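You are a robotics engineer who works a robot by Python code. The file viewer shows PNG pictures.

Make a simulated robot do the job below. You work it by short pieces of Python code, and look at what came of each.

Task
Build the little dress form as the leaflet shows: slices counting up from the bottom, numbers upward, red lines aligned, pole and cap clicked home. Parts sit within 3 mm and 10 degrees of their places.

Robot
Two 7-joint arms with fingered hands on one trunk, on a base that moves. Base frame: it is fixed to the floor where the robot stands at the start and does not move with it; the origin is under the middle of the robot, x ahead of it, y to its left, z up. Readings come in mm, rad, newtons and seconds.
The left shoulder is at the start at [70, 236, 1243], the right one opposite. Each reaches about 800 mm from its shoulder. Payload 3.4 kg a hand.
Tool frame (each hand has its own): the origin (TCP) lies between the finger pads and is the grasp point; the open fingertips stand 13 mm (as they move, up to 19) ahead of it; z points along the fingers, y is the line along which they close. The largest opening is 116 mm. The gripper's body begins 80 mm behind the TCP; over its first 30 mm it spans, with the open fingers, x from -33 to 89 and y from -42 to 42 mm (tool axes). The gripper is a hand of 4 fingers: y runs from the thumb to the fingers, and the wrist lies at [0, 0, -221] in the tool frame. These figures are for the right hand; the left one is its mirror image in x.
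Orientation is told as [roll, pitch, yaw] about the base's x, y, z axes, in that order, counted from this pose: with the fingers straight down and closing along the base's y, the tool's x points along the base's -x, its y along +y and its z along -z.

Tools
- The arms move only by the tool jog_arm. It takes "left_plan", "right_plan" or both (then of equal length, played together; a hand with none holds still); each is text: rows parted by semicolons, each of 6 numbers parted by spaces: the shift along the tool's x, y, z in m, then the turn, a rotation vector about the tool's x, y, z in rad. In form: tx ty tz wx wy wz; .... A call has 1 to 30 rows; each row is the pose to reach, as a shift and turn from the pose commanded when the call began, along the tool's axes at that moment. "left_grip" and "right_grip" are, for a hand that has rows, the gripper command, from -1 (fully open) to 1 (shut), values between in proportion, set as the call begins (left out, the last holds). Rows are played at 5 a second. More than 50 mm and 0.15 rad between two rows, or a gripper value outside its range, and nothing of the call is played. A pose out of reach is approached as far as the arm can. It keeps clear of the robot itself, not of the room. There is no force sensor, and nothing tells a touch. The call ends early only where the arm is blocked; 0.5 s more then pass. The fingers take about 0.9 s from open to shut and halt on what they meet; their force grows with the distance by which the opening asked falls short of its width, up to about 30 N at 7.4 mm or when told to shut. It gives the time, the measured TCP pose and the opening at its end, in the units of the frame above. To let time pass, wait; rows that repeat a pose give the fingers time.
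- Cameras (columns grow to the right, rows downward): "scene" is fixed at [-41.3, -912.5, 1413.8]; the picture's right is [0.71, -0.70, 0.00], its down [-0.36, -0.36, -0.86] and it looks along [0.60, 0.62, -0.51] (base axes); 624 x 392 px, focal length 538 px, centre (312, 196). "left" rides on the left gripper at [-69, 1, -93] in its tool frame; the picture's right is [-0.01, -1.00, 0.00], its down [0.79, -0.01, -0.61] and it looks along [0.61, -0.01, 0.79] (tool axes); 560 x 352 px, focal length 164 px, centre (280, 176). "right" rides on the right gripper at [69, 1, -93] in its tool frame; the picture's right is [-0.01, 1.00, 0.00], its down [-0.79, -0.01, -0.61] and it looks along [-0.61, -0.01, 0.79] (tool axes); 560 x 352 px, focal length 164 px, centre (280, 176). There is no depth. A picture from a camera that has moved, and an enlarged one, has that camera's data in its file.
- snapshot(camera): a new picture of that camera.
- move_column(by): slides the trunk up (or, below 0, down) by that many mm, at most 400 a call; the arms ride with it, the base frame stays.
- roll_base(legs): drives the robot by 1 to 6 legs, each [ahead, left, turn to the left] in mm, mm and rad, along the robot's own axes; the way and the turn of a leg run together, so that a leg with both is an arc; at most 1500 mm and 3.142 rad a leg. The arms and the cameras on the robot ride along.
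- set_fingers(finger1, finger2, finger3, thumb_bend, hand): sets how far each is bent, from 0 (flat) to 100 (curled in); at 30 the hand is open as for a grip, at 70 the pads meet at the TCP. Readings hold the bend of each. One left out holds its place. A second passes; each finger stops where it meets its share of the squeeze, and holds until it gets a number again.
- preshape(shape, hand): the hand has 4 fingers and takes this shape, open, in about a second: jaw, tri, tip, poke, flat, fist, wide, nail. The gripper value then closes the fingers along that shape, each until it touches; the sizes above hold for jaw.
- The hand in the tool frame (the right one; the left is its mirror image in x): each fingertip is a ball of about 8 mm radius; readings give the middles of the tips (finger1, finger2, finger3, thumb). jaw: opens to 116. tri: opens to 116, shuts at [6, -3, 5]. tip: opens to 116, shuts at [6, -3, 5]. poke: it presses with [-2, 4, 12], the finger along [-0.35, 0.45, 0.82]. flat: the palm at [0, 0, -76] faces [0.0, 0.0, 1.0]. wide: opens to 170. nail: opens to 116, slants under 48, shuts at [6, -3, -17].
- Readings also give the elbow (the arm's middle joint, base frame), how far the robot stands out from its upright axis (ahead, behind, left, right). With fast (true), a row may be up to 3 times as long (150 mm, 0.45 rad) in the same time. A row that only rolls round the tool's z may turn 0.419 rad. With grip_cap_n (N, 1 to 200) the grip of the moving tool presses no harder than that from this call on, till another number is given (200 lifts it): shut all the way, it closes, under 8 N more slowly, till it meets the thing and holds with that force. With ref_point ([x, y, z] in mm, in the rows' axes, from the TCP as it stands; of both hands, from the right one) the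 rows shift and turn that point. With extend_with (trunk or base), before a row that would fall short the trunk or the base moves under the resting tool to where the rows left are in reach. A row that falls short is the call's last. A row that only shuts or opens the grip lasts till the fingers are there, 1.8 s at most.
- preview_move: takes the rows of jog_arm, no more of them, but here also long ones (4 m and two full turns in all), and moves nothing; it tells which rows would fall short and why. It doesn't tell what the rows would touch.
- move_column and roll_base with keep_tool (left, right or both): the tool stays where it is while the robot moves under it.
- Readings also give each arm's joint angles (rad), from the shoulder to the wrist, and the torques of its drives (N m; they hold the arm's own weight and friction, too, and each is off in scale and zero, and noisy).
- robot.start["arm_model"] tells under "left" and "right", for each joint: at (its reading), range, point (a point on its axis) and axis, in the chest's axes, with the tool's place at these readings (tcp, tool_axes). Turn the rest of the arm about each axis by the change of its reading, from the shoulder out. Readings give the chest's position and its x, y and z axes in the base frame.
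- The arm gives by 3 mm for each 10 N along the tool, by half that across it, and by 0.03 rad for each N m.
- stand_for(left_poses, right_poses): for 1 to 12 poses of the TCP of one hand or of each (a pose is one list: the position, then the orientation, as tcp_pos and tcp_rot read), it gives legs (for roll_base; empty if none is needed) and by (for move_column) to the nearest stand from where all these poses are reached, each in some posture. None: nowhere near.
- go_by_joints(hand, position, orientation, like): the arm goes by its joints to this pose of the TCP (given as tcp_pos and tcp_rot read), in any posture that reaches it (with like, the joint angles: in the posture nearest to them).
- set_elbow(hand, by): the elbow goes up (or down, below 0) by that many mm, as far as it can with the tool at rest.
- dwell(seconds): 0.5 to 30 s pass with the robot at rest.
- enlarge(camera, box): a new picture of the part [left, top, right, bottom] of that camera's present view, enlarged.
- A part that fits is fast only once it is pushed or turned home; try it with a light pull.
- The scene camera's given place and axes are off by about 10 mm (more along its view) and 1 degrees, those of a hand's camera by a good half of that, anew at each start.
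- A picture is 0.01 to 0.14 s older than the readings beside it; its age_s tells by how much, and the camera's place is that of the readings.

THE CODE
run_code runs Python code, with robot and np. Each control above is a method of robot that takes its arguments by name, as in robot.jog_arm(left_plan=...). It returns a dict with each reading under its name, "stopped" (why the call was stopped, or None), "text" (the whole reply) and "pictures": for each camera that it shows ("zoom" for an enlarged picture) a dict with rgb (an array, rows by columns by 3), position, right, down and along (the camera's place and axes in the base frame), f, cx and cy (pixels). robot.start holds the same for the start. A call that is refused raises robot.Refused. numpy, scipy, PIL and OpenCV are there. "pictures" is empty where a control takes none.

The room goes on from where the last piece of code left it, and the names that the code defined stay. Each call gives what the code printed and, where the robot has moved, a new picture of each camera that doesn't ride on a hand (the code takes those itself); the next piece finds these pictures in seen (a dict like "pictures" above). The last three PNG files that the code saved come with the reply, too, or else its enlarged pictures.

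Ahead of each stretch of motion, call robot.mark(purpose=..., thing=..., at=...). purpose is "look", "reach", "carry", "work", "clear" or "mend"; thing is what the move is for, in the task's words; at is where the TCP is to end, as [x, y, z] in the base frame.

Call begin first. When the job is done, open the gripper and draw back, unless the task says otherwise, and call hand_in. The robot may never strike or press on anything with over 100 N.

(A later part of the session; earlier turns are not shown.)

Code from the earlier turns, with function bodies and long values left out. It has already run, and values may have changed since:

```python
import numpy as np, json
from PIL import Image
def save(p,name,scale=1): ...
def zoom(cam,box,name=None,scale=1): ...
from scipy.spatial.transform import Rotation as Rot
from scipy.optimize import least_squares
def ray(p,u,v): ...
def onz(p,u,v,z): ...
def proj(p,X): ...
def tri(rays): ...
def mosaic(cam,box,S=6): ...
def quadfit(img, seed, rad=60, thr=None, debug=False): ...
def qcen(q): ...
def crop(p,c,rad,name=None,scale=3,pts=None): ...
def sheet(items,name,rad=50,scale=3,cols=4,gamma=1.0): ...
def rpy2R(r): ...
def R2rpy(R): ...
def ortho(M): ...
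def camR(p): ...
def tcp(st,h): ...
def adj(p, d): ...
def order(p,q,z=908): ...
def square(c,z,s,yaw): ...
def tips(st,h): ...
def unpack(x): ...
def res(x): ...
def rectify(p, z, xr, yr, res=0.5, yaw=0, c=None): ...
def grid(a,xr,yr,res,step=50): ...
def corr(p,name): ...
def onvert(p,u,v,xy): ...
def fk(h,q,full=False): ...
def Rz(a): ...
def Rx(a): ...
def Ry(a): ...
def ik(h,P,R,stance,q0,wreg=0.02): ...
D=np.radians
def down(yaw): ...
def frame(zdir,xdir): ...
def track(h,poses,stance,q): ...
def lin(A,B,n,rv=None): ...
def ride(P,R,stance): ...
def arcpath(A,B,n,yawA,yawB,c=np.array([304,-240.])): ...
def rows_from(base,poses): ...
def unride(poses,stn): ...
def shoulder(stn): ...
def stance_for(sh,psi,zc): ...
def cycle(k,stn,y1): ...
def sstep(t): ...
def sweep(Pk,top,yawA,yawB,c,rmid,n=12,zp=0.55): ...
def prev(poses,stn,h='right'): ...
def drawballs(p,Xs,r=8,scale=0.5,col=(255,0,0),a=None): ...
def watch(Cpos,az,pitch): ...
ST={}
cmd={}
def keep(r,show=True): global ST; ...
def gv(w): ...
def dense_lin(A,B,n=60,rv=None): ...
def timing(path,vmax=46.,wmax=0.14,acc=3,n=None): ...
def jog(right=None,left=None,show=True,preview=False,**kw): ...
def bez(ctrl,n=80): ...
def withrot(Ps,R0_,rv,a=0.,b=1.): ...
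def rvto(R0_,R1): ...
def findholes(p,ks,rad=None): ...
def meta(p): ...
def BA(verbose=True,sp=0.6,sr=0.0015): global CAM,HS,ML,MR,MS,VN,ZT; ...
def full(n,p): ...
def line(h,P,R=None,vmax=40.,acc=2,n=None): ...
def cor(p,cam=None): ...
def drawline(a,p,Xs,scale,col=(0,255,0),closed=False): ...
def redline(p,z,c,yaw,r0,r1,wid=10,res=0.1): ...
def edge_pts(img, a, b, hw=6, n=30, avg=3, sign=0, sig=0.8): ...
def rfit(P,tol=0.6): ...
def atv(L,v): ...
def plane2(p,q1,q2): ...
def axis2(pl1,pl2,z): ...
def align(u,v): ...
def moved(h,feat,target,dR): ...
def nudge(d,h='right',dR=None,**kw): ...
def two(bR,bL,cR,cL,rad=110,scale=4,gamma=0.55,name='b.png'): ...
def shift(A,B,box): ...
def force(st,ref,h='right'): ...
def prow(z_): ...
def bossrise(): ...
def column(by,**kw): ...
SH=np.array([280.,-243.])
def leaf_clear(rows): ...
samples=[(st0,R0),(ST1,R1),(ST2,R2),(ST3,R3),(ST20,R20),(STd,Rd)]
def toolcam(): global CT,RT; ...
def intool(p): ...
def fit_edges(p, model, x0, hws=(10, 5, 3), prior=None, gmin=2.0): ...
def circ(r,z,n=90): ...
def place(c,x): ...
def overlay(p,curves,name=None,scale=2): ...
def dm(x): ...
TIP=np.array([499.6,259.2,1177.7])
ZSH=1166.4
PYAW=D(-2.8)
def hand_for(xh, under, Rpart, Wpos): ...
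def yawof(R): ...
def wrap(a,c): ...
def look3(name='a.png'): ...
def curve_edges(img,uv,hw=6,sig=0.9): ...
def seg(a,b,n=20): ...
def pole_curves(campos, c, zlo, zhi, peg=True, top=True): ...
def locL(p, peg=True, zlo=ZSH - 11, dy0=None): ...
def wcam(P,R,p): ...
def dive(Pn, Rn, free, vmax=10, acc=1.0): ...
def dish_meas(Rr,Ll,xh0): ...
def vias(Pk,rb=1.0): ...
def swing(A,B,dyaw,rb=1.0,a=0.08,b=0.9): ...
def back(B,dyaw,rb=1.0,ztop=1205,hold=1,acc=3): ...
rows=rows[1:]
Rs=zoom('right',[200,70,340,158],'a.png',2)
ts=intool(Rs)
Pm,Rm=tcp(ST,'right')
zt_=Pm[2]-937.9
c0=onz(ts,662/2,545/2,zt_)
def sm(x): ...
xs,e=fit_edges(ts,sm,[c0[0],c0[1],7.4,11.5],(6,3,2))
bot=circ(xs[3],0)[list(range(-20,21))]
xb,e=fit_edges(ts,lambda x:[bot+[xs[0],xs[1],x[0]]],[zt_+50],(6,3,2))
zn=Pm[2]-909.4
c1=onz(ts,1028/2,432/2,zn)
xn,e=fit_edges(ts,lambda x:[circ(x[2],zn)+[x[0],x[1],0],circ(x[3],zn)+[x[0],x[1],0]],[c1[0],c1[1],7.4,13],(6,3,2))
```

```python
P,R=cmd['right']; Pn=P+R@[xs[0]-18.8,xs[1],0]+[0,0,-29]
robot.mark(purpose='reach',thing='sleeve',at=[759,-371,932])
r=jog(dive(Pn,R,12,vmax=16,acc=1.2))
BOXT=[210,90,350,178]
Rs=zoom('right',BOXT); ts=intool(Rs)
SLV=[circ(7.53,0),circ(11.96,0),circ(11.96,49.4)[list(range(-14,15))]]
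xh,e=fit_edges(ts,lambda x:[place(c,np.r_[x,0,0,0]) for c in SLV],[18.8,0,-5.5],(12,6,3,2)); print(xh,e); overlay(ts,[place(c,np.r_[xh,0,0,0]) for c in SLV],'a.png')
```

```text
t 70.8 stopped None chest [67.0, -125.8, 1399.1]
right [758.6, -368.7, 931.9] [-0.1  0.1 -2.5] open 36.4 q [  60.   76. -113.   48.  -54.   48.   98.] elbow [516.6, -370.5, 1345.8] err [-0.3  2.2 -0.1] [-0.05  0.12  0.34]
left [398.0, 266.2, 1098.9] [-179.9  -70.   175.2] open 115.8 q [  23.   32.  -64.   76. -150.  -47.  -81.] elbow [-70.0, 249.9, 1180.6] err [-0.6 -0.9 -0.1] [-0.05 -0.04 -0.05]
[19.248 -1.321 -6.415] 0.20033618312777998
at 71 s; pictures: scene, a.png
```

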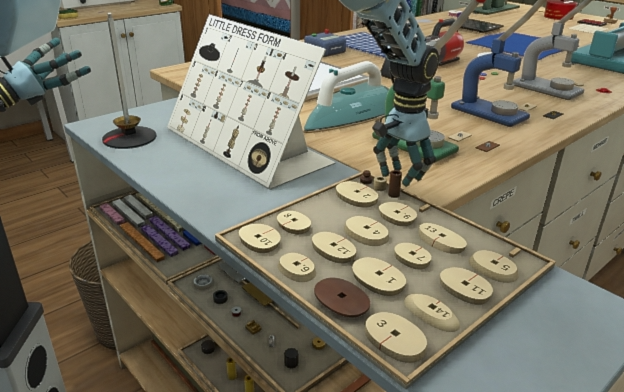

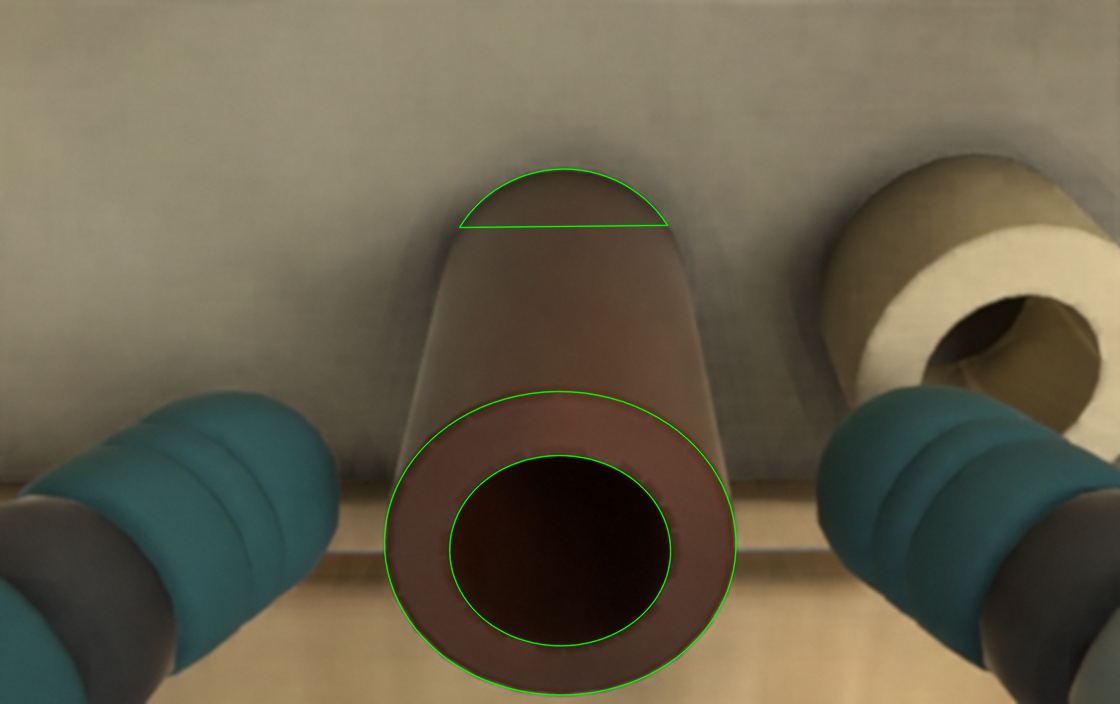

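```python
r=jog([cmd['right']],right_grip=gv(17),grip_cap_n=12); print(r['right_fingertips'])
Rs=zoom('right',BOXT); ts=intool(Rs)
def tube_sides(r,L,x,z0=14):
    Rp=Rot.from_rotvec(x[3:6]).as_matrix(); c=Rp.T@(CT-x[:3]); d=np.hypot(c[0],c[1]); a=np.arctan2(c[1],c[0]); b=np.arccos(r/d)
    return [seg([r*np.cos(a+s*b),r*np.sin(a+s*b),z0],[r*np.cos(a+s*b),r*np.sin(a+s*b),L-1],25) for s in (1,-1)]
def slv(x): return [place(c,x) for c in SLV+tube_sides(11.96,49.4,x,24)]
xh,e=fit_edges(ts,slv,np.r_[xh[0],0,xh[2],0,0,0],(14,8,4,2),prior=lambda y:[y[5]*100]); print(xh[:3],np.degrees(xh[3:]),e); overlay(ts,slv(xh),'a.png')
```

```text
t 72.5 stopped None chest [67.2, -125.7, 1399.1]
right [758.9, -368.7, 931.8] [-0.1  0.1 -2.5] open 16.8 q [  60.   76. -113.   48.  -54.   48.   98.] elbow [516.6, -370.5, 1345.8] err [-0.   2.2 -0.2] [-0.05  0.12  0.34]
left [398.3, 266.4, 1098.8] [-179.9  -70.   175.2] open 115.8 q [  23.   32.  -64.   76. -150.  -47.  -81.] elbow [-70.0, 249.9, 1180.6] err [-0.3 -0.7 -0.2] [-0.05 -0.04 -0.05]
[[19.4, 18.0, 4.7], [-19.0, 8.3, 1.9], [-18.1, -7.8, 1.3], [18.6, -16.7, 4.0]]
[21.923  0.612 -7.413] [ 2.222 -1.404 -0.   ] 0.2597391951152104
at 72 s; pictures: scene, a.png
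```

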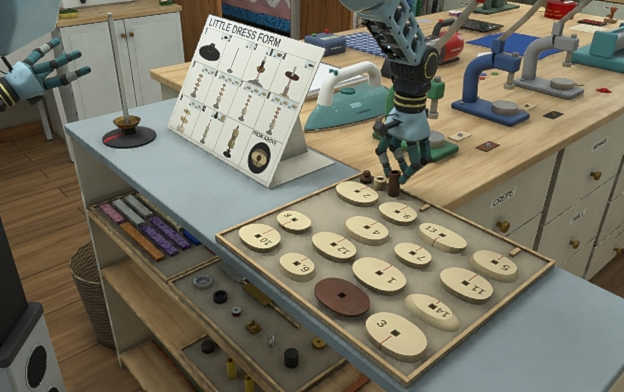

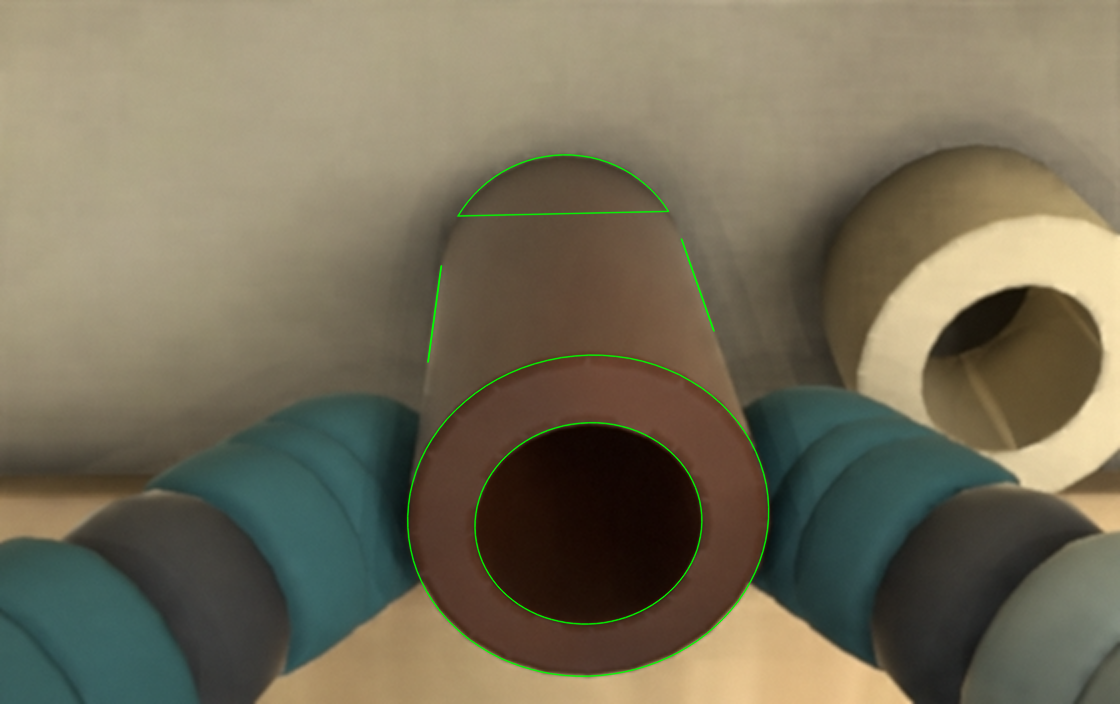

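```python
keep(robot.dwell(seconds=0.5),False); print(ST['right_fingertips'])
Rs=zoom('right',BOXT); ts=intool(Rs)
xh,e=fit_edges(ts,slv,xh,(14,8,4,2),prior=lambda y:[y[5]*100]); print(xh[:3],np.degrees(xh[3:]),e); overlay(ts,slv(xh),'a.png')
```

```text
[[19.4, 18.0, 4.7], [-19.2, 12.8, 4.0], [-19.2, -12.2, 3.6], [18.6, -16.7, 4.0]]
[21.859  0.834 -6.996] [ 2.772 -1.432 -0.001] 0.24216216949129007
at 73 s; pictures: scene, a.png
```

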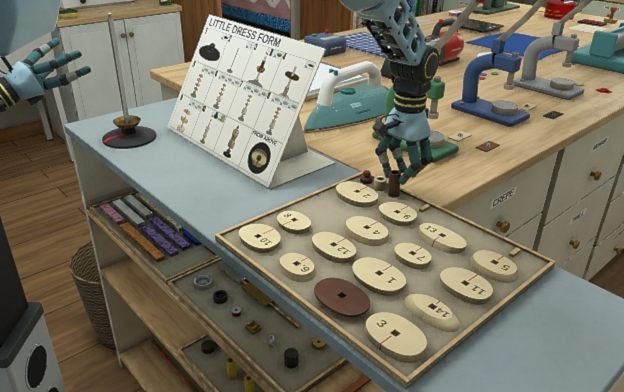

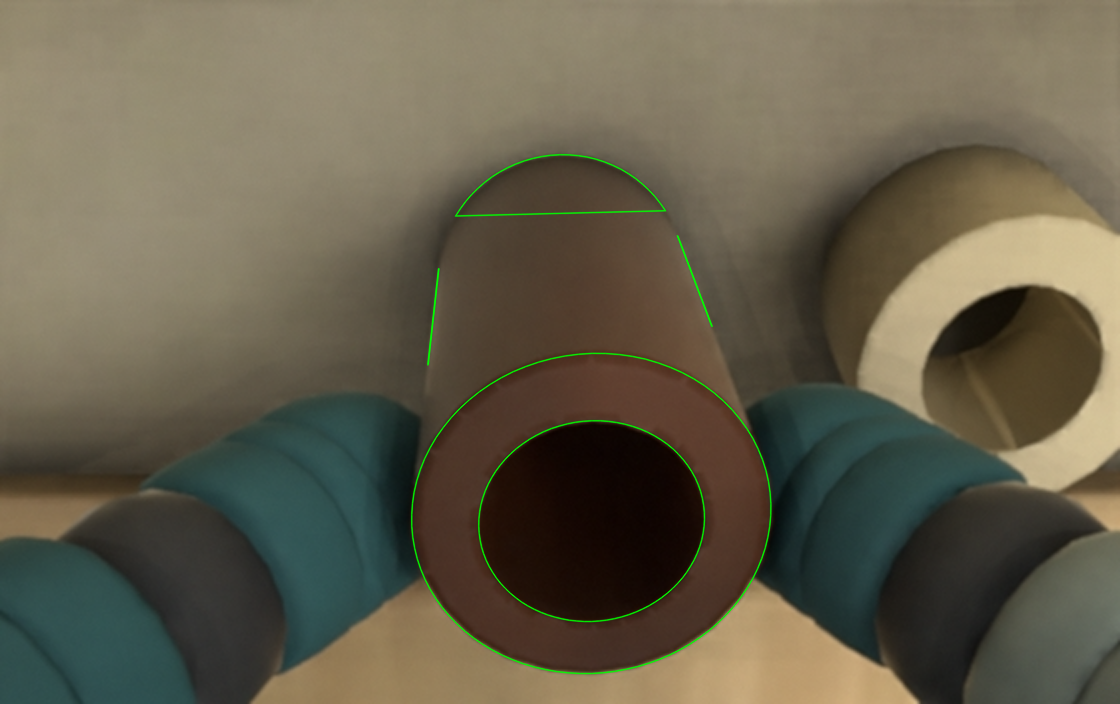

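```python
OFF=np.array([-0.3,-0.5,1.5])
Ht=hand_for(xh,[0,0,49.4],down(PYAW+D(90)),TIP+[0,0,7]); print(Ht[0],np.degrees(R2rpy(Ht[1])),np.linalg.norm(Ht[0]+Ht[1]@[0,0,-221]-np.r_[SH,1400]))
rows=timing(swing(cmd['right'],Ht,wrap(yawof(Ht[1])-yawof(cmd['right'][1]),D(90))),acc=4); print(len(rows),leaf_clear(rows),leaf_clear([(P+R@[20,0,30],R) for P,R in rows]))
print(np.array([P for P,R in rows]).round().tolist())
print(jog(rows,preview=True))
```

```text
[ 501.441  281.328 1225.028] [ 2.772  1.431 87.234] 579.8878499380024
23 38.03816157835279 34.29638999714559
[[759.0, -371.0, 942.0], [759.0, -371.0, 964.0], [758.0, -370.0, 997.0], [755.0, -365.0, 1042.0], [746.0, -353.0, 1085.0], [734.0, -334.0, 1125.0], [720.0, -306.0, 1158.0], [704.0, -272.0, 1184.0], [689.0, -233.0, 1203.0], [674.0, -192.0, 1217.0], [659.0, -150.0, 1227.0], [644.0, -107.0, 1235.0], [629.0, -65.0, 1241.0], [613.0, -22.0, 1247.0], [598.0, 21.0, 1251.0], [582.0, 64.0, 1255.0], [566.0, 107.0, 1257.0], [551.0, 150.0, 1259.0], [535.0, 193.0, 1259.0], [519.0, 235.0, 1257.0], [508.0, 265.0, 1250.0], [502.0, 280.0, 1235.0], [501.0, 281.0, 1225.0]]
every row is in reach
right fingertips at the last pose, as now bent (base frame): [[482.0, 263.0, 1221.0], [489.0, 301.0, 1222.0], [514.0, 299.0, 1221.0], [517.0, 261.0, 1221.0]]
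at 73 s; pictures: scene
```

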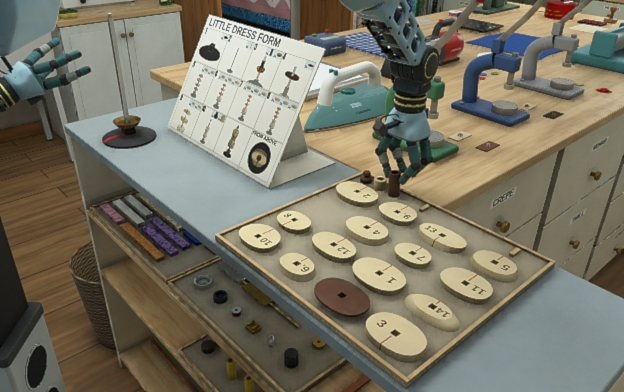

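```python
for yw in (87,110,130,150,180,210,230,267):
    H_=hand_for(xh,[0,0,49.4],down(D(yw)),TIP+[0,0,7]); print(yw,H_[0].round(),np.linalg.norm(H_[0]+H_[1]@[0,0,-221]-np.r_[281,-240,1400]).round())
```

```text
87 [ 502.  281. 1225.] 577.0
110 [ 493.  280. 1225.] 575.0
130 [ 486.  277. 1225.] 570.0
150 [ 481.  271. 1225.] 562.0
180 [ 478.  260. 1225.] 548.0
210 [ 481.  249. 1225.] 533.0
230 [ 486.  243. 1225.] 525.0
267 [ 498.  238. 1225.] 518.0
at 73 s; pictures: none, as the robot has not moved
```

```python
Ht=hand_for(xh,[0,0,49.4],down(D(145)),TIP+[0,0,8])
rows=timing(swing(cmd['right'],Ht,wrap(yawof(Ht[1])-yawof(cmd['right'][1]),D(140))),acc=4); print(len(rows),leaf_clear(rows),leaf_clear([(P+R@[20,0,30],R) for P,R in rows]))
t=jog(rows,preview=True); print(t)
if 'every row' in t and leaf_clear(rows)>25:
    robot.mark(purpose='carry',thing='sleeve',at=[float(v) for v in Ht[0].round()])
    r=jog(rows)
    BOXR=[200,75,360,175.6]
    Rr,Ll,Ss=look3()
```

```text
26 40.78848969378839 32.41742635811679
every row is in reach
right fingertips at the last pose, as now bent (base frame): [[487.0, 246.0, 1222.0], [459.0, 272.0, 1223.0], [473.0, 293.0, 1222.0], [507.0, 275.0, 1222.0]]
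t 79.6 stopped None chest [66.3, -123.7, 1400.3]
right [484.3, 271.2, 1226.7] [  2.8   1.5 144.7] open 16.5 q [ 93.  -1. -84.  42. -93.  99.  34.] elbow [445.2, -22.7, 1415.5] err [ 1.9 -1.3  0.7] [-0.05 -0.11 -0.3 ]
left [397.5, 268.1, 1098.9] [-179.6  -70.   175. ] open 115.8 q [  23.   32.  -64.   76. -150.  -47.  -81.] elbow [-72.0, 251.1, 1177.2] err [-1.1  1.  -0.1] [-0.13 -0.03 -0.01]
at 80 s; pictures: scene, a.png
```

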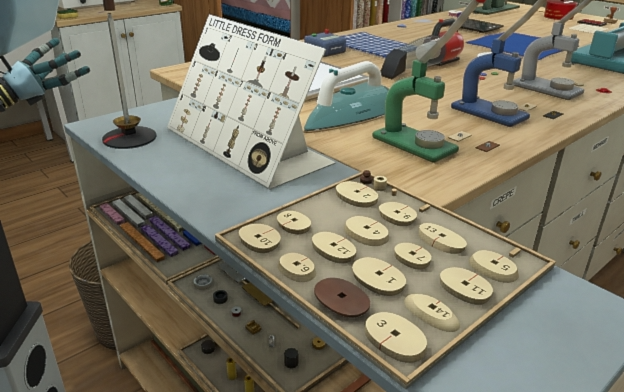

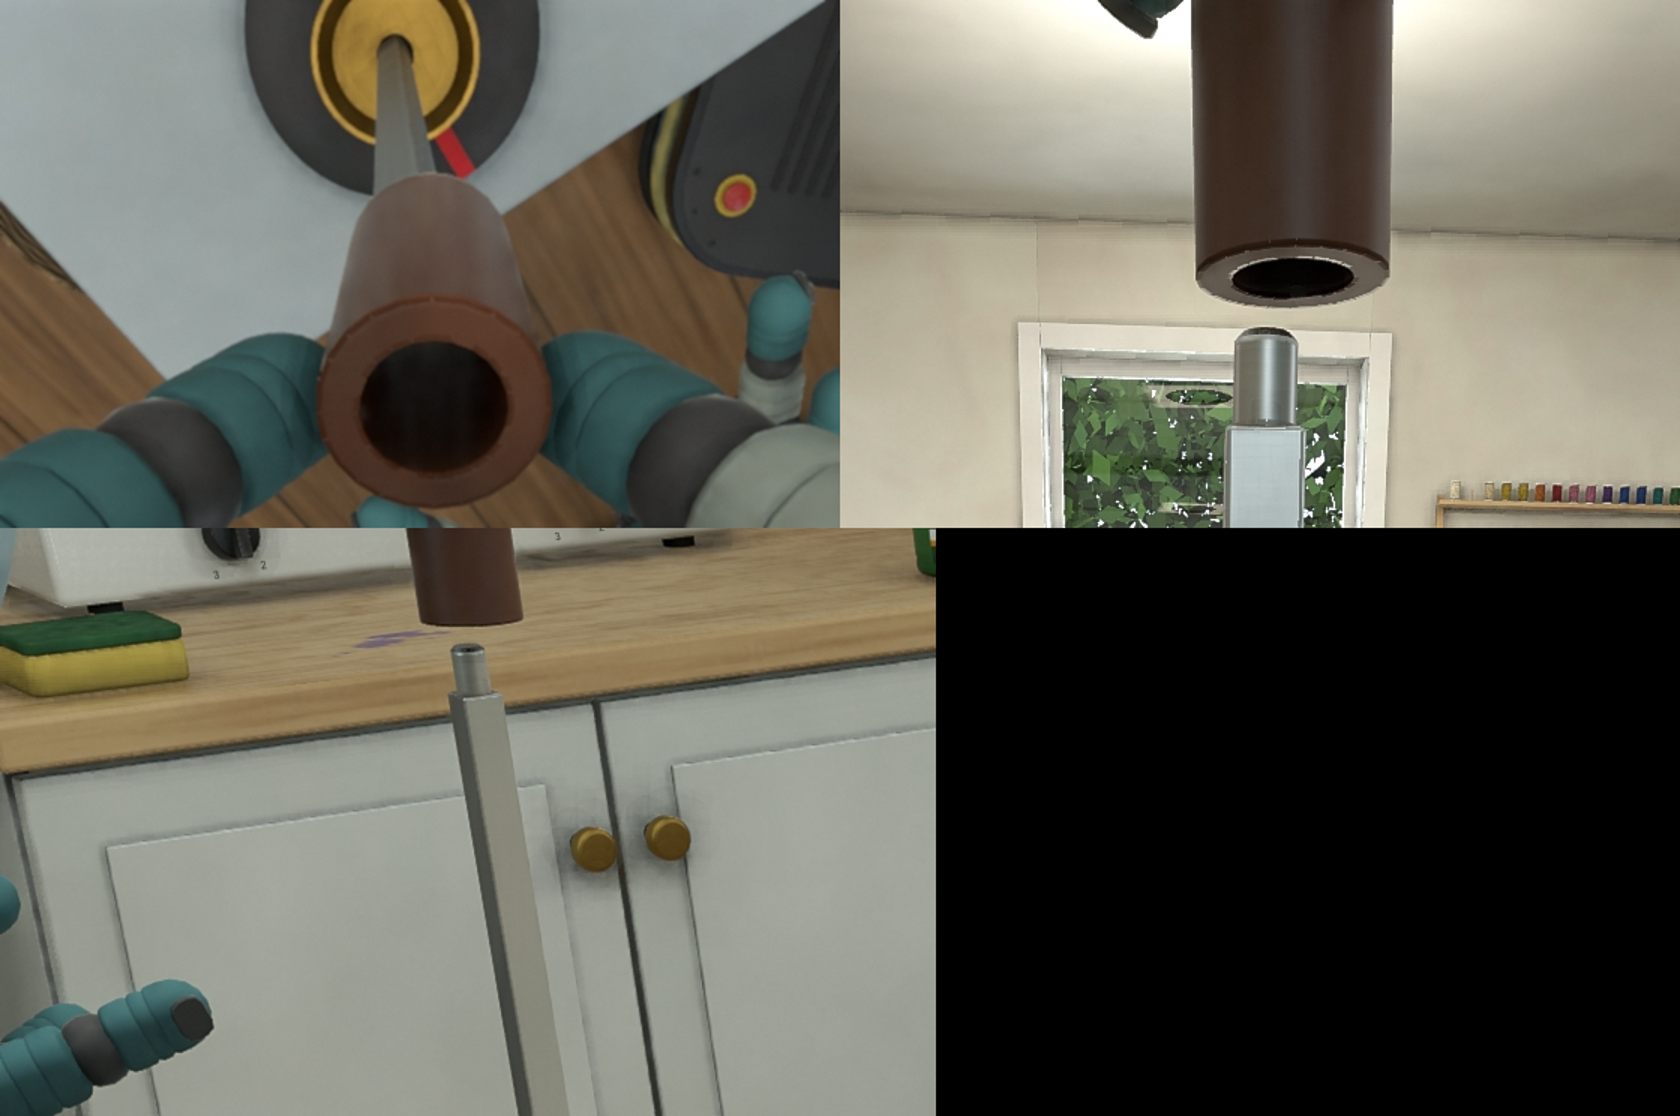

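```python
def fit_multi(pics,model,x0,hws=(10,5,3,2),prior=None,gmin=2.0):
    # model(x)-> for each picture a list of curves
    x=np.array(x0,float)
    for hw in hws:
        E=[[curve_edges(p['rgb'],proj(p,c),hw) for c in cs] for p,cs in zip(pics,model(x))]
        def f(y):
            r=[((proj(p,c)-e)*n).sum(1)*(g>gmin) for p,cs,Es in zip(pics,model(y),E) for c,(e,n,g) in zip(cs,Es)]
            if prior is not None: r.append(np.ravel(prior(y)))
            return np.concatenate(r)
        s=least_squares(f,x,loss='cauchy',f_scale=0.4,x_scale='jac'); x=s.x
    return x,np.median(np.abs(s.fun))
sp=cor(Ss,'scene'); cs=pole_curves(sp['position'],TIP[:2],ZSH-60,ZSH-2,True,False)+[circ(3.3,TIP[2])[8:30]+np.r_[TIP[:2],0]]
latS=np.cross([0,0,1],TIP-sp['position']); latS/=np.linalg.norm(latS)
xS,e=fit_edges(sp,lambda x:[c+x[0]*latS+[0,0,x[1]] for c in cs],[0,0],(8,4,2)); print('scene shift',xS,e)
DS=-(xS[0]*latS+[0,0,xS[1]])
def locS(p): p=cor(p,'scene'); return dict(p,position=p['position']+DS)
def sides(r,z0,z1,x,campos,n=25):
    Rp=Rot.from_rotvec(x[3:6]).as_matrix(); c=Rp.T@(campos-x[:3]); d=np.hypot(c[0],c[1]); a=np.arctan2(c[1],c[0]); b=np.arccos(r/d)
    return [seg([r*np.cos(a+s*b),r*np.sin(a+s*b),z0],[r*np.cos(a+s*b),r*np.sin(a+s*b),z1],n) for s in (1,-1)]
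def arc(r,z,a0,a1,n=30): th=np.linspace(a0,a1,n); return np.c_[r*np.cos(th),r*np.sin(th),np.full(n,float(z))]
def tube_meas(Ll,Ss,ro,L,x0,peg=True,hws=(20,10,5,3,2),lean=None):
    lp,dl,e0,cs=locL(Ll,peg); sp=locS(Ss)
    def m(x):
        zl=min(L-1,34); zs=min(L-1,1203-x[2])
        return [[place(c,x) for c in sides(ro,1.5,zl,x,lp['position'])+[arc(ro-0.2,0,-1.3,1.3)]]+([place(circ(7.6,0,50),x)] if peg else []),
                [place(c,x) for c in sides(ro,1.5,zs,x,sp['position'])+[arc(ro-0.1,0,D(245)-1.2,D(245)+1.2)]]]
    pr=(lambda y:[y[5]*100]) if lean is None else (lambda y:np.r_[y[5]*100,(y[3:5]-lean)/0.002])
    x,e=fit_multi([lp,sp],m,x0,hws,prior=pr)
    A=overlay(lp,[],scale=1.4);B_=overlay(sp,[],scale=1.257)
    for c in m(x)[0]+cs: drawline(A,lp,c,1.4)
    for c in m(x)[1]: drawline(B_,sp,c,1.257)
    Image.fromarray(np.hstack([A[:492],B_[:492]])).save('b.png')
    print('foot less tip',(x[:3]-TIP).round(2),'lean rotvec deg',np.degrees(x[3:5]).round(2),'fit',round(e0,2),round(e,2),'left cam',dl)
    return x
tr=intool(Rr); xh,e=fit_edges(tr,slv,xh,(10,6,4,2),prior=lambda y:[y[5]*100]); print(xh[:3],np.degrees(xh[3:]),e)
def byread(xh,under):
    Pm,Rm=tcp(ST,'right'); Rw=Rm@Rot.from_rotvec(xh[3:]).as_matrix(); return Pm+Rm@place(np.array(under,float),xh),Rw
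U,Rw=byread(xh,[0,0,49.4]); ln=Rot.from_matrix(align(np.array([0,0,1.]),-Rw[:,2])).as_rotvec(); print('readings',U-TIP,np.degrees(ln))
xw=tube_meas(Ll,Ss,11.96,49.4,np.r_[U+[-0.9,-1.7,0],ln[:2],0])
```

```text
scene shift [ 0.452 -0.885] 0.12624348135562585
[22.881  0.123 -6.083] [ 0.303 -1.894  0.007] 0.25541185602580696
readings [ 1.875 -2.522  6.343] [-1.796  1.697  0.   ]
foot less tip [ 0.96 -3.38  6.22] lean rotvec deg [-1.46  1.21] fit 0.4 0.39 left cam [-0.641  0.91 ]
at 80 s; pictures: b.png
```

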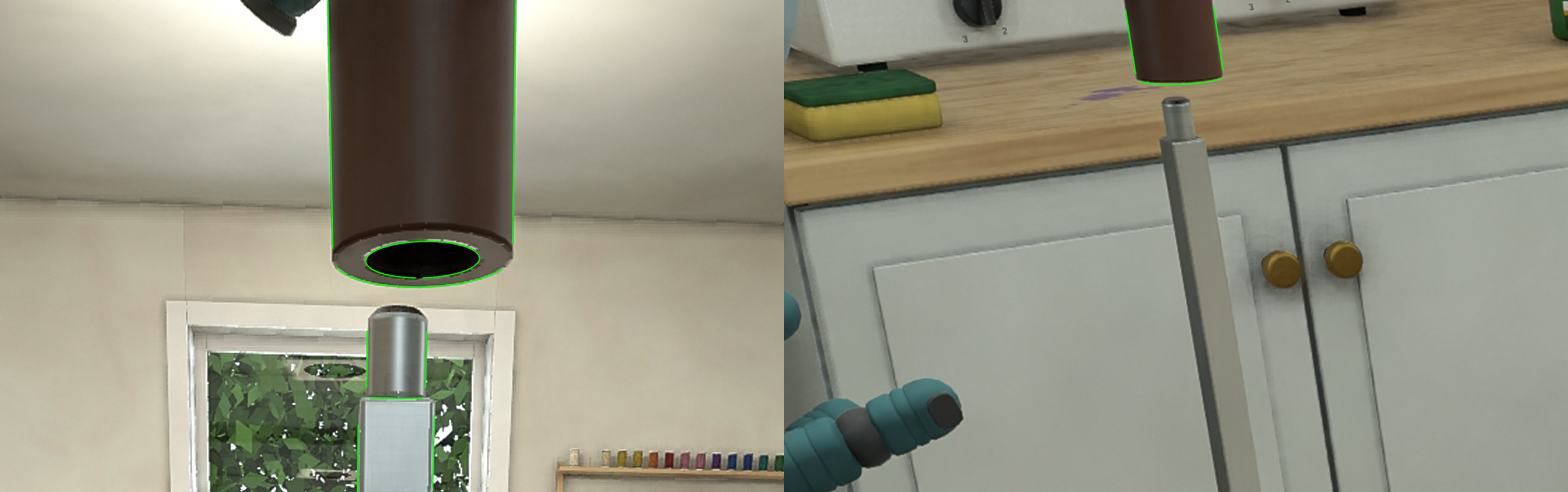

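```python
EM=np.array([0.2,0.1,1.6])
def aim(feat,target,dR,forget=0.0):
    Pn,Rn=moved('right',feat,target,dR); err=tcp(ST,'right')[0]-cmd['right'][0]
    return Pn+forget*(err-EM),Rn
dR=Rot.from_rotvec(-np.r_[0.7*xw[3:5]+0.3*ln[:2],0]).as_matrix()
Pn,Rn=aim(xw[:3],np.r_[TIP[:2],ZSH+2.5],dR,0.7); print(Pn-cmd['right'][0])
robot.mark(purpose='carry',thing='sleeve',at=[float(v) for v in Pn.round()])
r=jog(dive(Pn,Rn,4,vmax=7))
Rr,Ll,Ss=look3()
xw=tube_meas(Ll,Ss,11.96,49.4,np.r_[TIP[:2],ZSH+2.5,0,0,0],peg=False)
```

```text
[ -0.779   1.234 -15.67 ]
t 80.8 stopped None chest [66.2, -123.5, 1400.3]
right [481.8, 272.1, 1209.5] [  0.8   1.9 145.1] open 16.5 q [ 91.   1. -85.  47. -94.  96.  37.] elbow [457.3, -28.6, 1406.8] err [ 0.2 -1.7 -0.9] [-0.21 -0.15  0.09]
left [397.5, 268.3, 1098.9] [-179.6  -70.   175. ] open 115.8 q [  23.   32.  -64.   76. -150.  -47.  -81.] elbow [-72.0, 251.1, 1177.2] err [-1.1  1.2 -0.1] [-0.13 -0.03 -0.01]
foot less tip [-0.07 -1.68 -9.45] lean rotvec deg [-0.29  0.4 ] fit 0.4 0.41 left cam [-0.596  0.912]
at 81 s; pictures: scene, a.png, b.png
```

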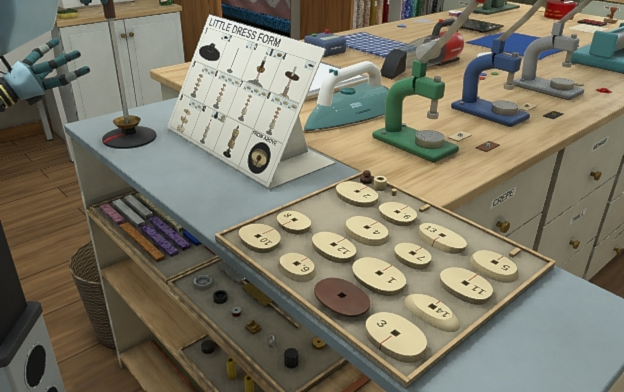

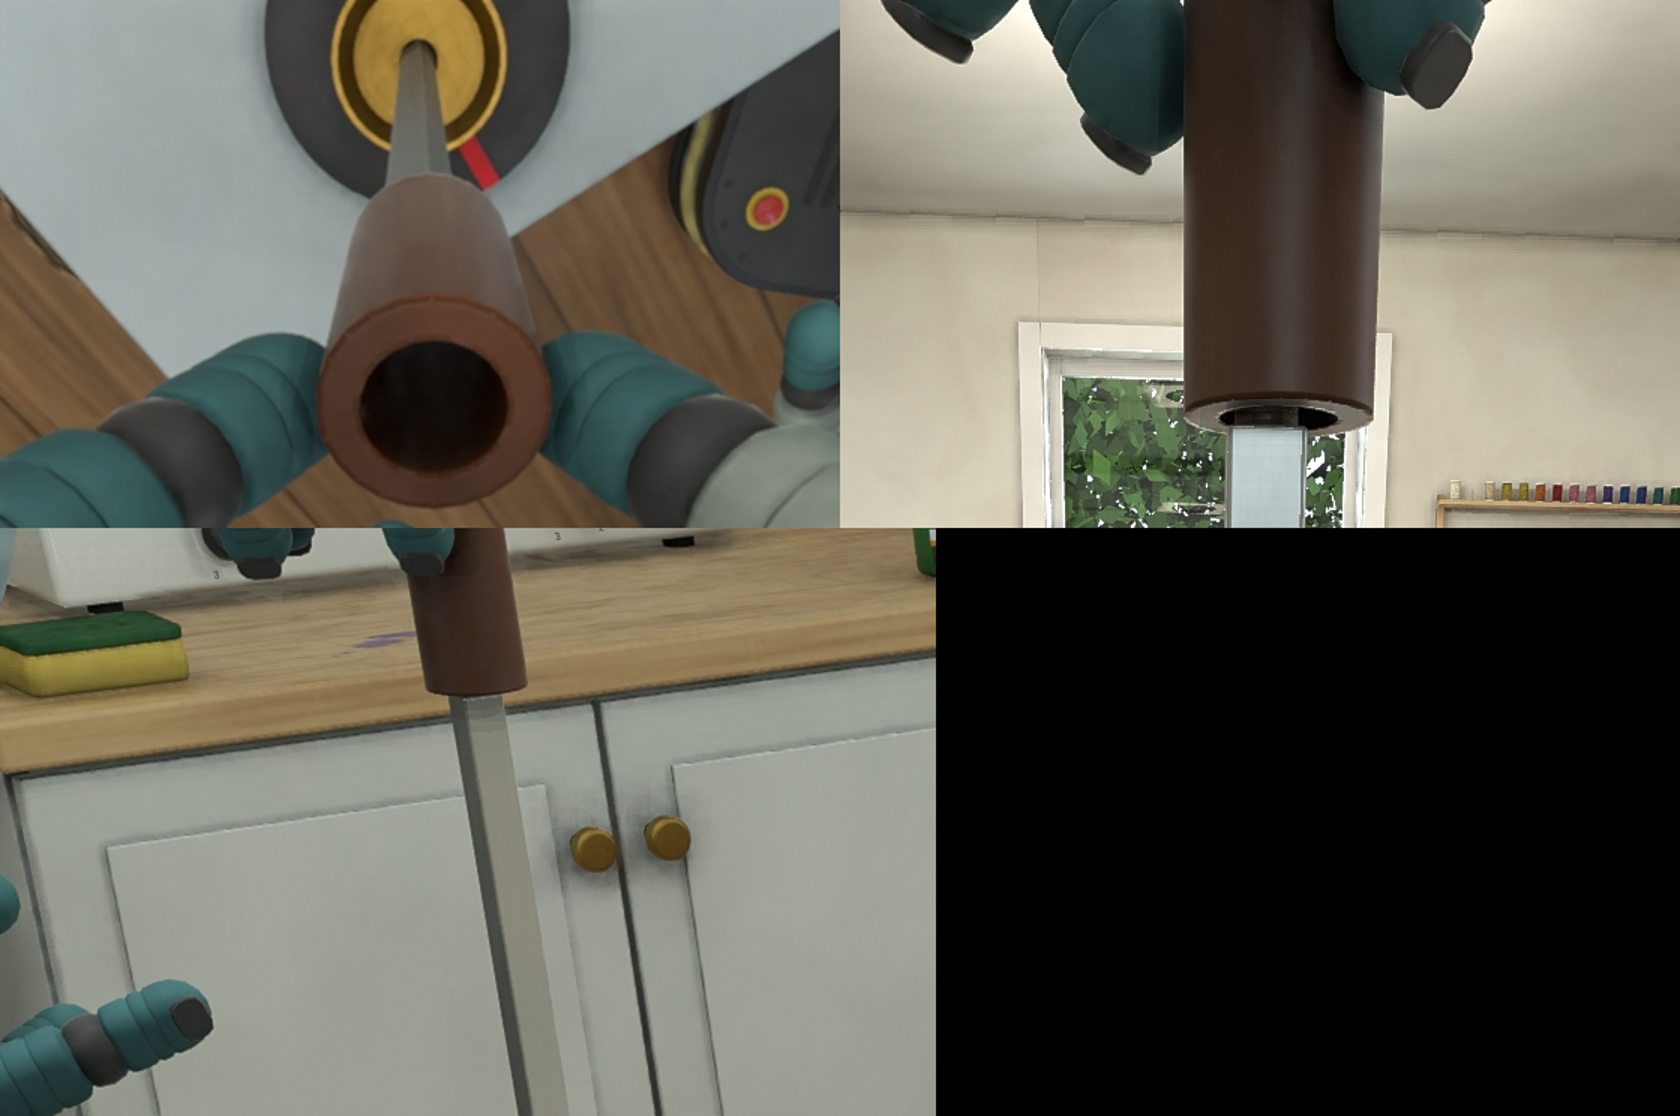

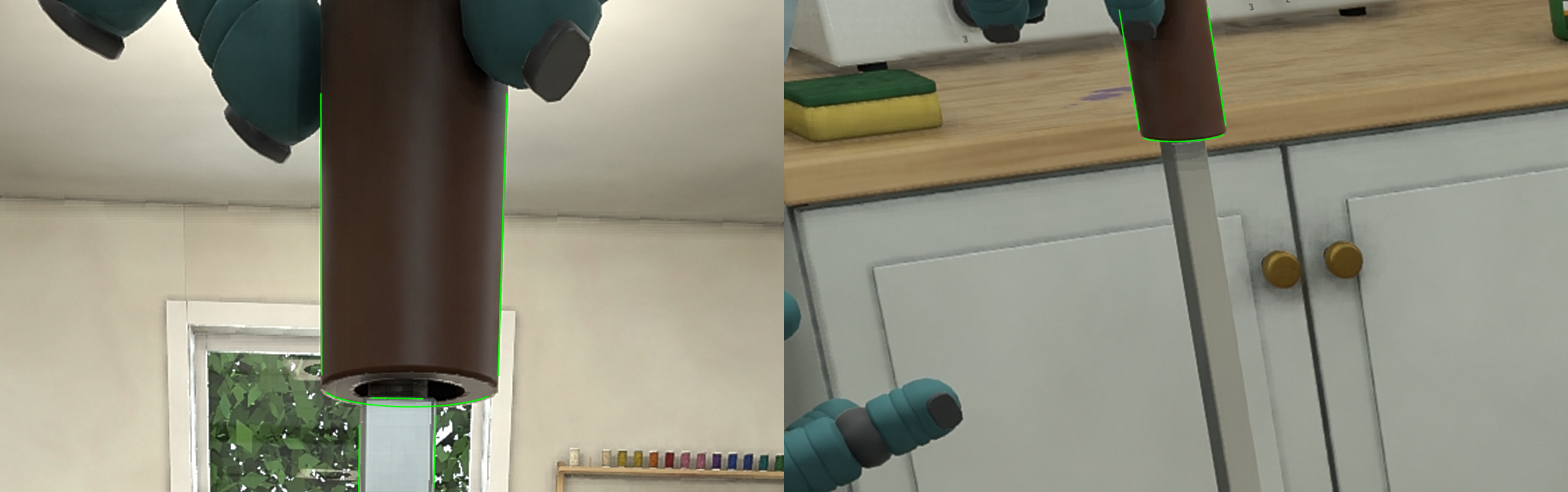

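```python
P,R=cmd['right']; refd=dict(ST); d=np.array([0.1,1.7,0])
r=jog([(P+d+[0,0,-0.4],R),(P+d+[0,0,-2],R),(P+d+[0,0,-5],R),(P+d+[0,0,-8],R)]); print(force(ST,refd))
Rr,Ll,Ss=look3()
xh,e=fit_edges(intool(Rr),slv,xh,(10,6,4,2),prior=lambda y:[y[5]*100]); print(xh[:3],np.degrees(xh[3:]),e)
xw=tube_meas(Ll,Ss,11.96,49.4,np.r_[TIP[:2],ZSH-6,0,0,0],peg=False)
```

```text
t 82.1 stopped None chest [66.1, -123.6, 1400.3]
right [482.8, 275.1, 1202.6] [  0.8   1.9 145.1] open 16.5 q [ 91.   0. -85.  45. -94.  96.  36.] elbow [450.7, -23.9, 1408.6] err [ 1.1 -0.4  0.2] [-0.21 -0.15  0.09]
left [397.4, 268.2, 1098.9] [-179.6  -70.   175. ] open 115.8 q [  23.   32.  -64.   76. -150.  -47.  -81.] elbow [-72.0, 251.1, 1177.2] err [-1.2  1.1 -0.1] [-0.13 -0.03 -0.01]
[ 0.129  0.091 -0.295]
[23.867 -0.32  -5.907] [-1.893 -4.375  0.008] 0.21073073281864785
foot less tip [ -0.09   0.06 -15.89] lean rotvec deg [0.32 2.22] fit 0.0 0.02 left cam [ -0.551 613.649]
at 82 s; pictures: scene, a.png, b.png
```

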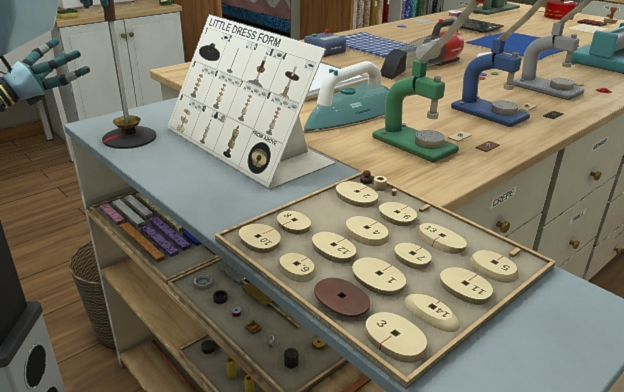

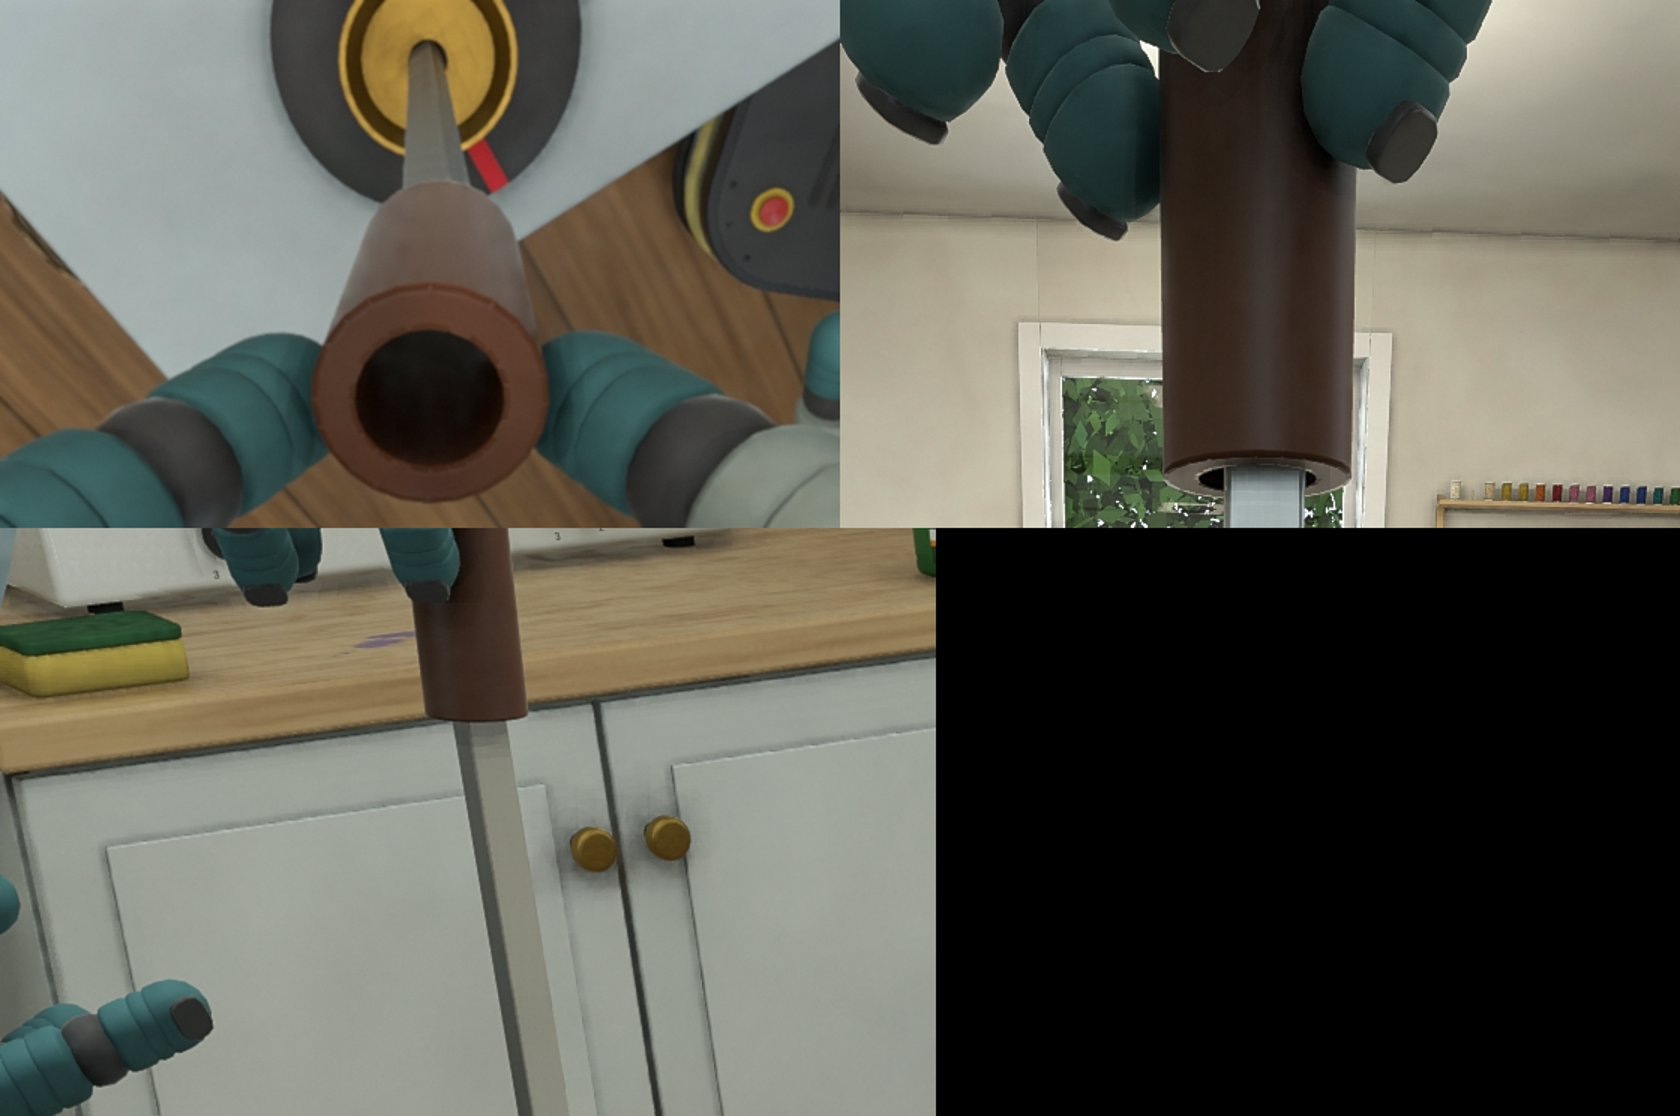

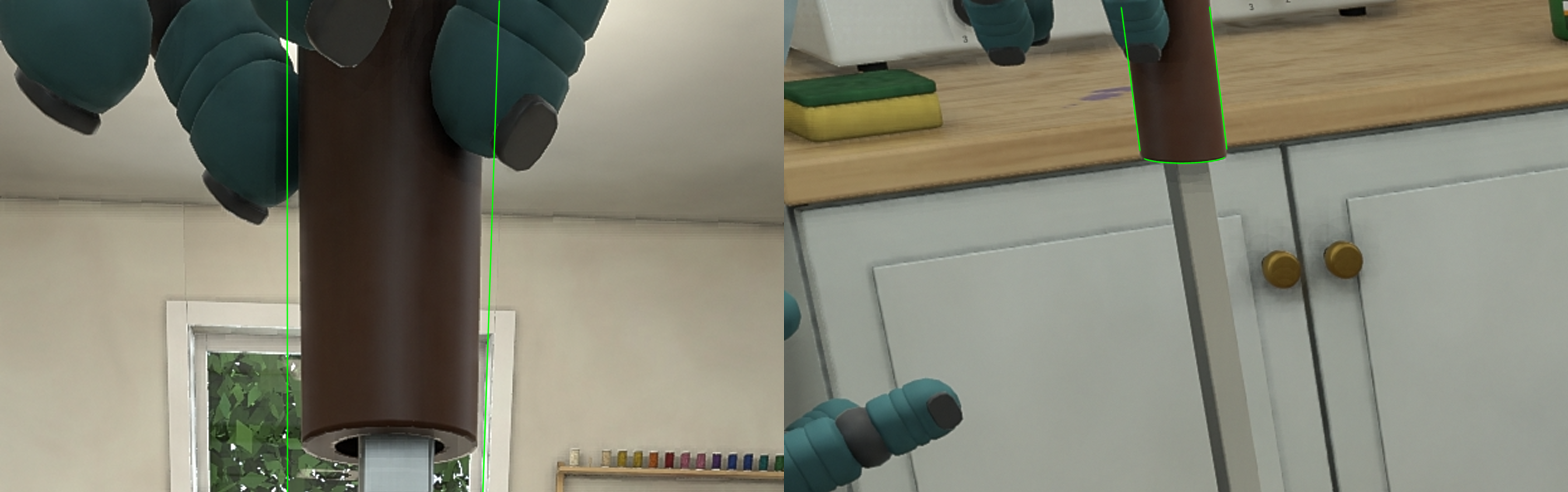

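```python
U,Rw=byread(xh,[0,0,49.4]); ax_=-Rw[:,2]; print('lean',np.degrees(ax_[:2]),'grip point off axis',(ax_*39)[:2],U-TIP)
P,R=cmd['right']; d=-(ax_*39)[:2]*0.8-np.array([0,0.6]); print(d)
robot.mark(purpose='carry',thing='sleeve',at=[481,274,1112])
r=jog(dive(np.r_[P[:2]+d,1175],R,8,vmax=10)); print(force(ST,refd))
Rr=zoom('right',BOXR,'a.png',2); b=zoom('left',[210,30,350,118],'b.png',2)
xh,e=fit_edges(intool(Rr),slv,xh,(10,6,4,2),prior=lambda y:[y[5]*100]); print(xh[:3],np.degrees(xh[3:]),e)
```

```text
lean [3.577 0.782] grip point off axis [2.435 0.533] [ -0.256   2.01  -17.713]
[-1.948 -1.026]
t 83.3 stopped None chest [65.9, -123.5, 1400.3]
right [480.7, 276.1, 1175.7] [  0.8   1.9 145.1] open 16.5 q [ 88.   0. -86.  46. -95.  93.  36.] elbow [452.5, -26.5, 1392.9] err [0.9 1.7 0.7] [-0.21 -0.15  0.09]
left [397.3, 268.2, 1098.9] [-179.6  -69.9  175. ] open 115.8 q [  23.   32.  -64.   76. -150.  -47.  -81.] elbow [-72.0, 251.1, 1177.2] err [-1.3  1.1 -0.1] [-0.14 -0.09 -0.01]
[ 0.572  0.23  -0.976]
[23.854 -0.528 -9.061] [-1.395 -1.718 -0.001] 0.2785232767425688
at 83 s; pictures: scene, a.png, b.png
```

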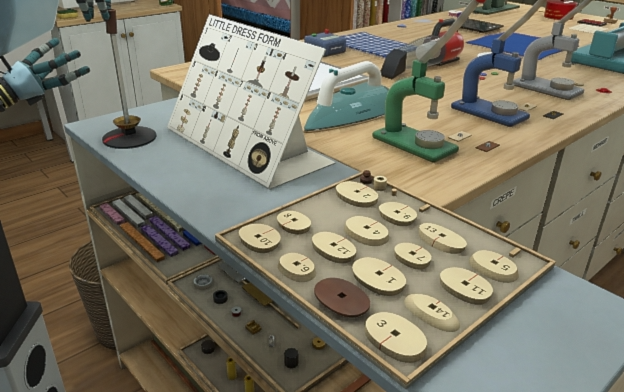

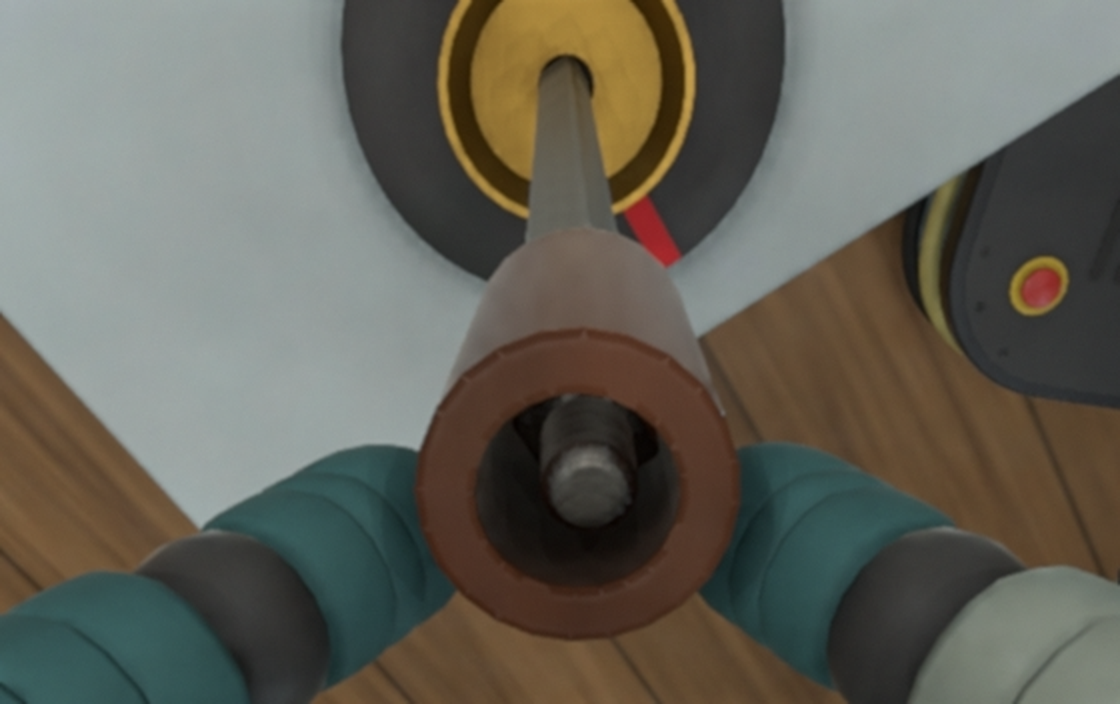

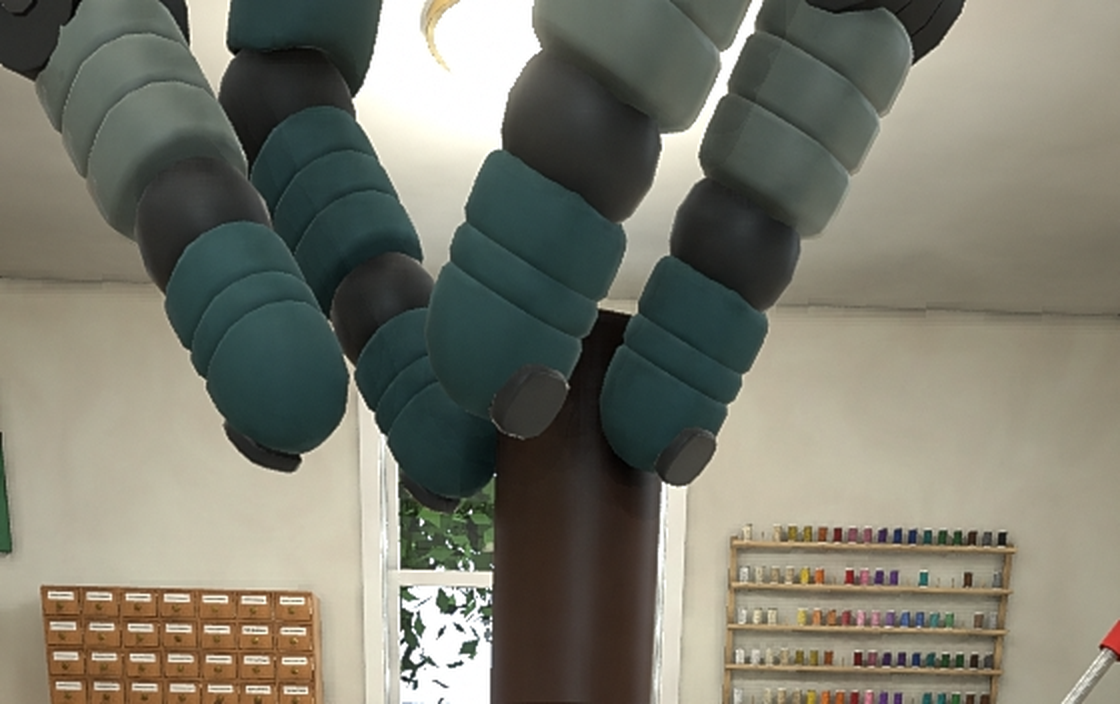

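```python
P,R=cmd['right']
r=jog(dive(np.r_[(P+R@[0,0.7,0])[:2],1112],R,10,vmax=22,acc=1.5)); print(force(ST,refd))
Rr=zoom('right',[180,75,380,260],'a.png',1.5)
robot.mark(purpose='clear',thing='sleeve',at=[481,274,1112])
r=jog([cmd['right']],right_grip=gv(45),show=False)
c=zoom('scene',[75,85,179,150.3],'c.png',2)
```

```text
t 84.7 stopped None chest [66.2, -123.6, 1400.3]
right [479.7, 275.3, 1112.5] [  0.7   2.1 145.1] open 16.6 q [ 82.  -1. -89.  44. -98.  87.  36.] elbow [444.6, -25.7, 1360.4] err [0.3 1.4 0.5] [-0.26 -0.33  0.15]
left [397.0, 268.5, 1098.8] [-179.6  -69.9  175. ] open 115.8 q [  23.   32.  -64.   76. -150.  -47.  -81.] elbow [-72.0, 251.1, 1177.2] err [-1.6  1.4 -0.2] [-0.16 -0.09  0.05]
[ 0.642 -0.564 -0.759]
at 86 s; pictures: scene, a.png, c.png
```

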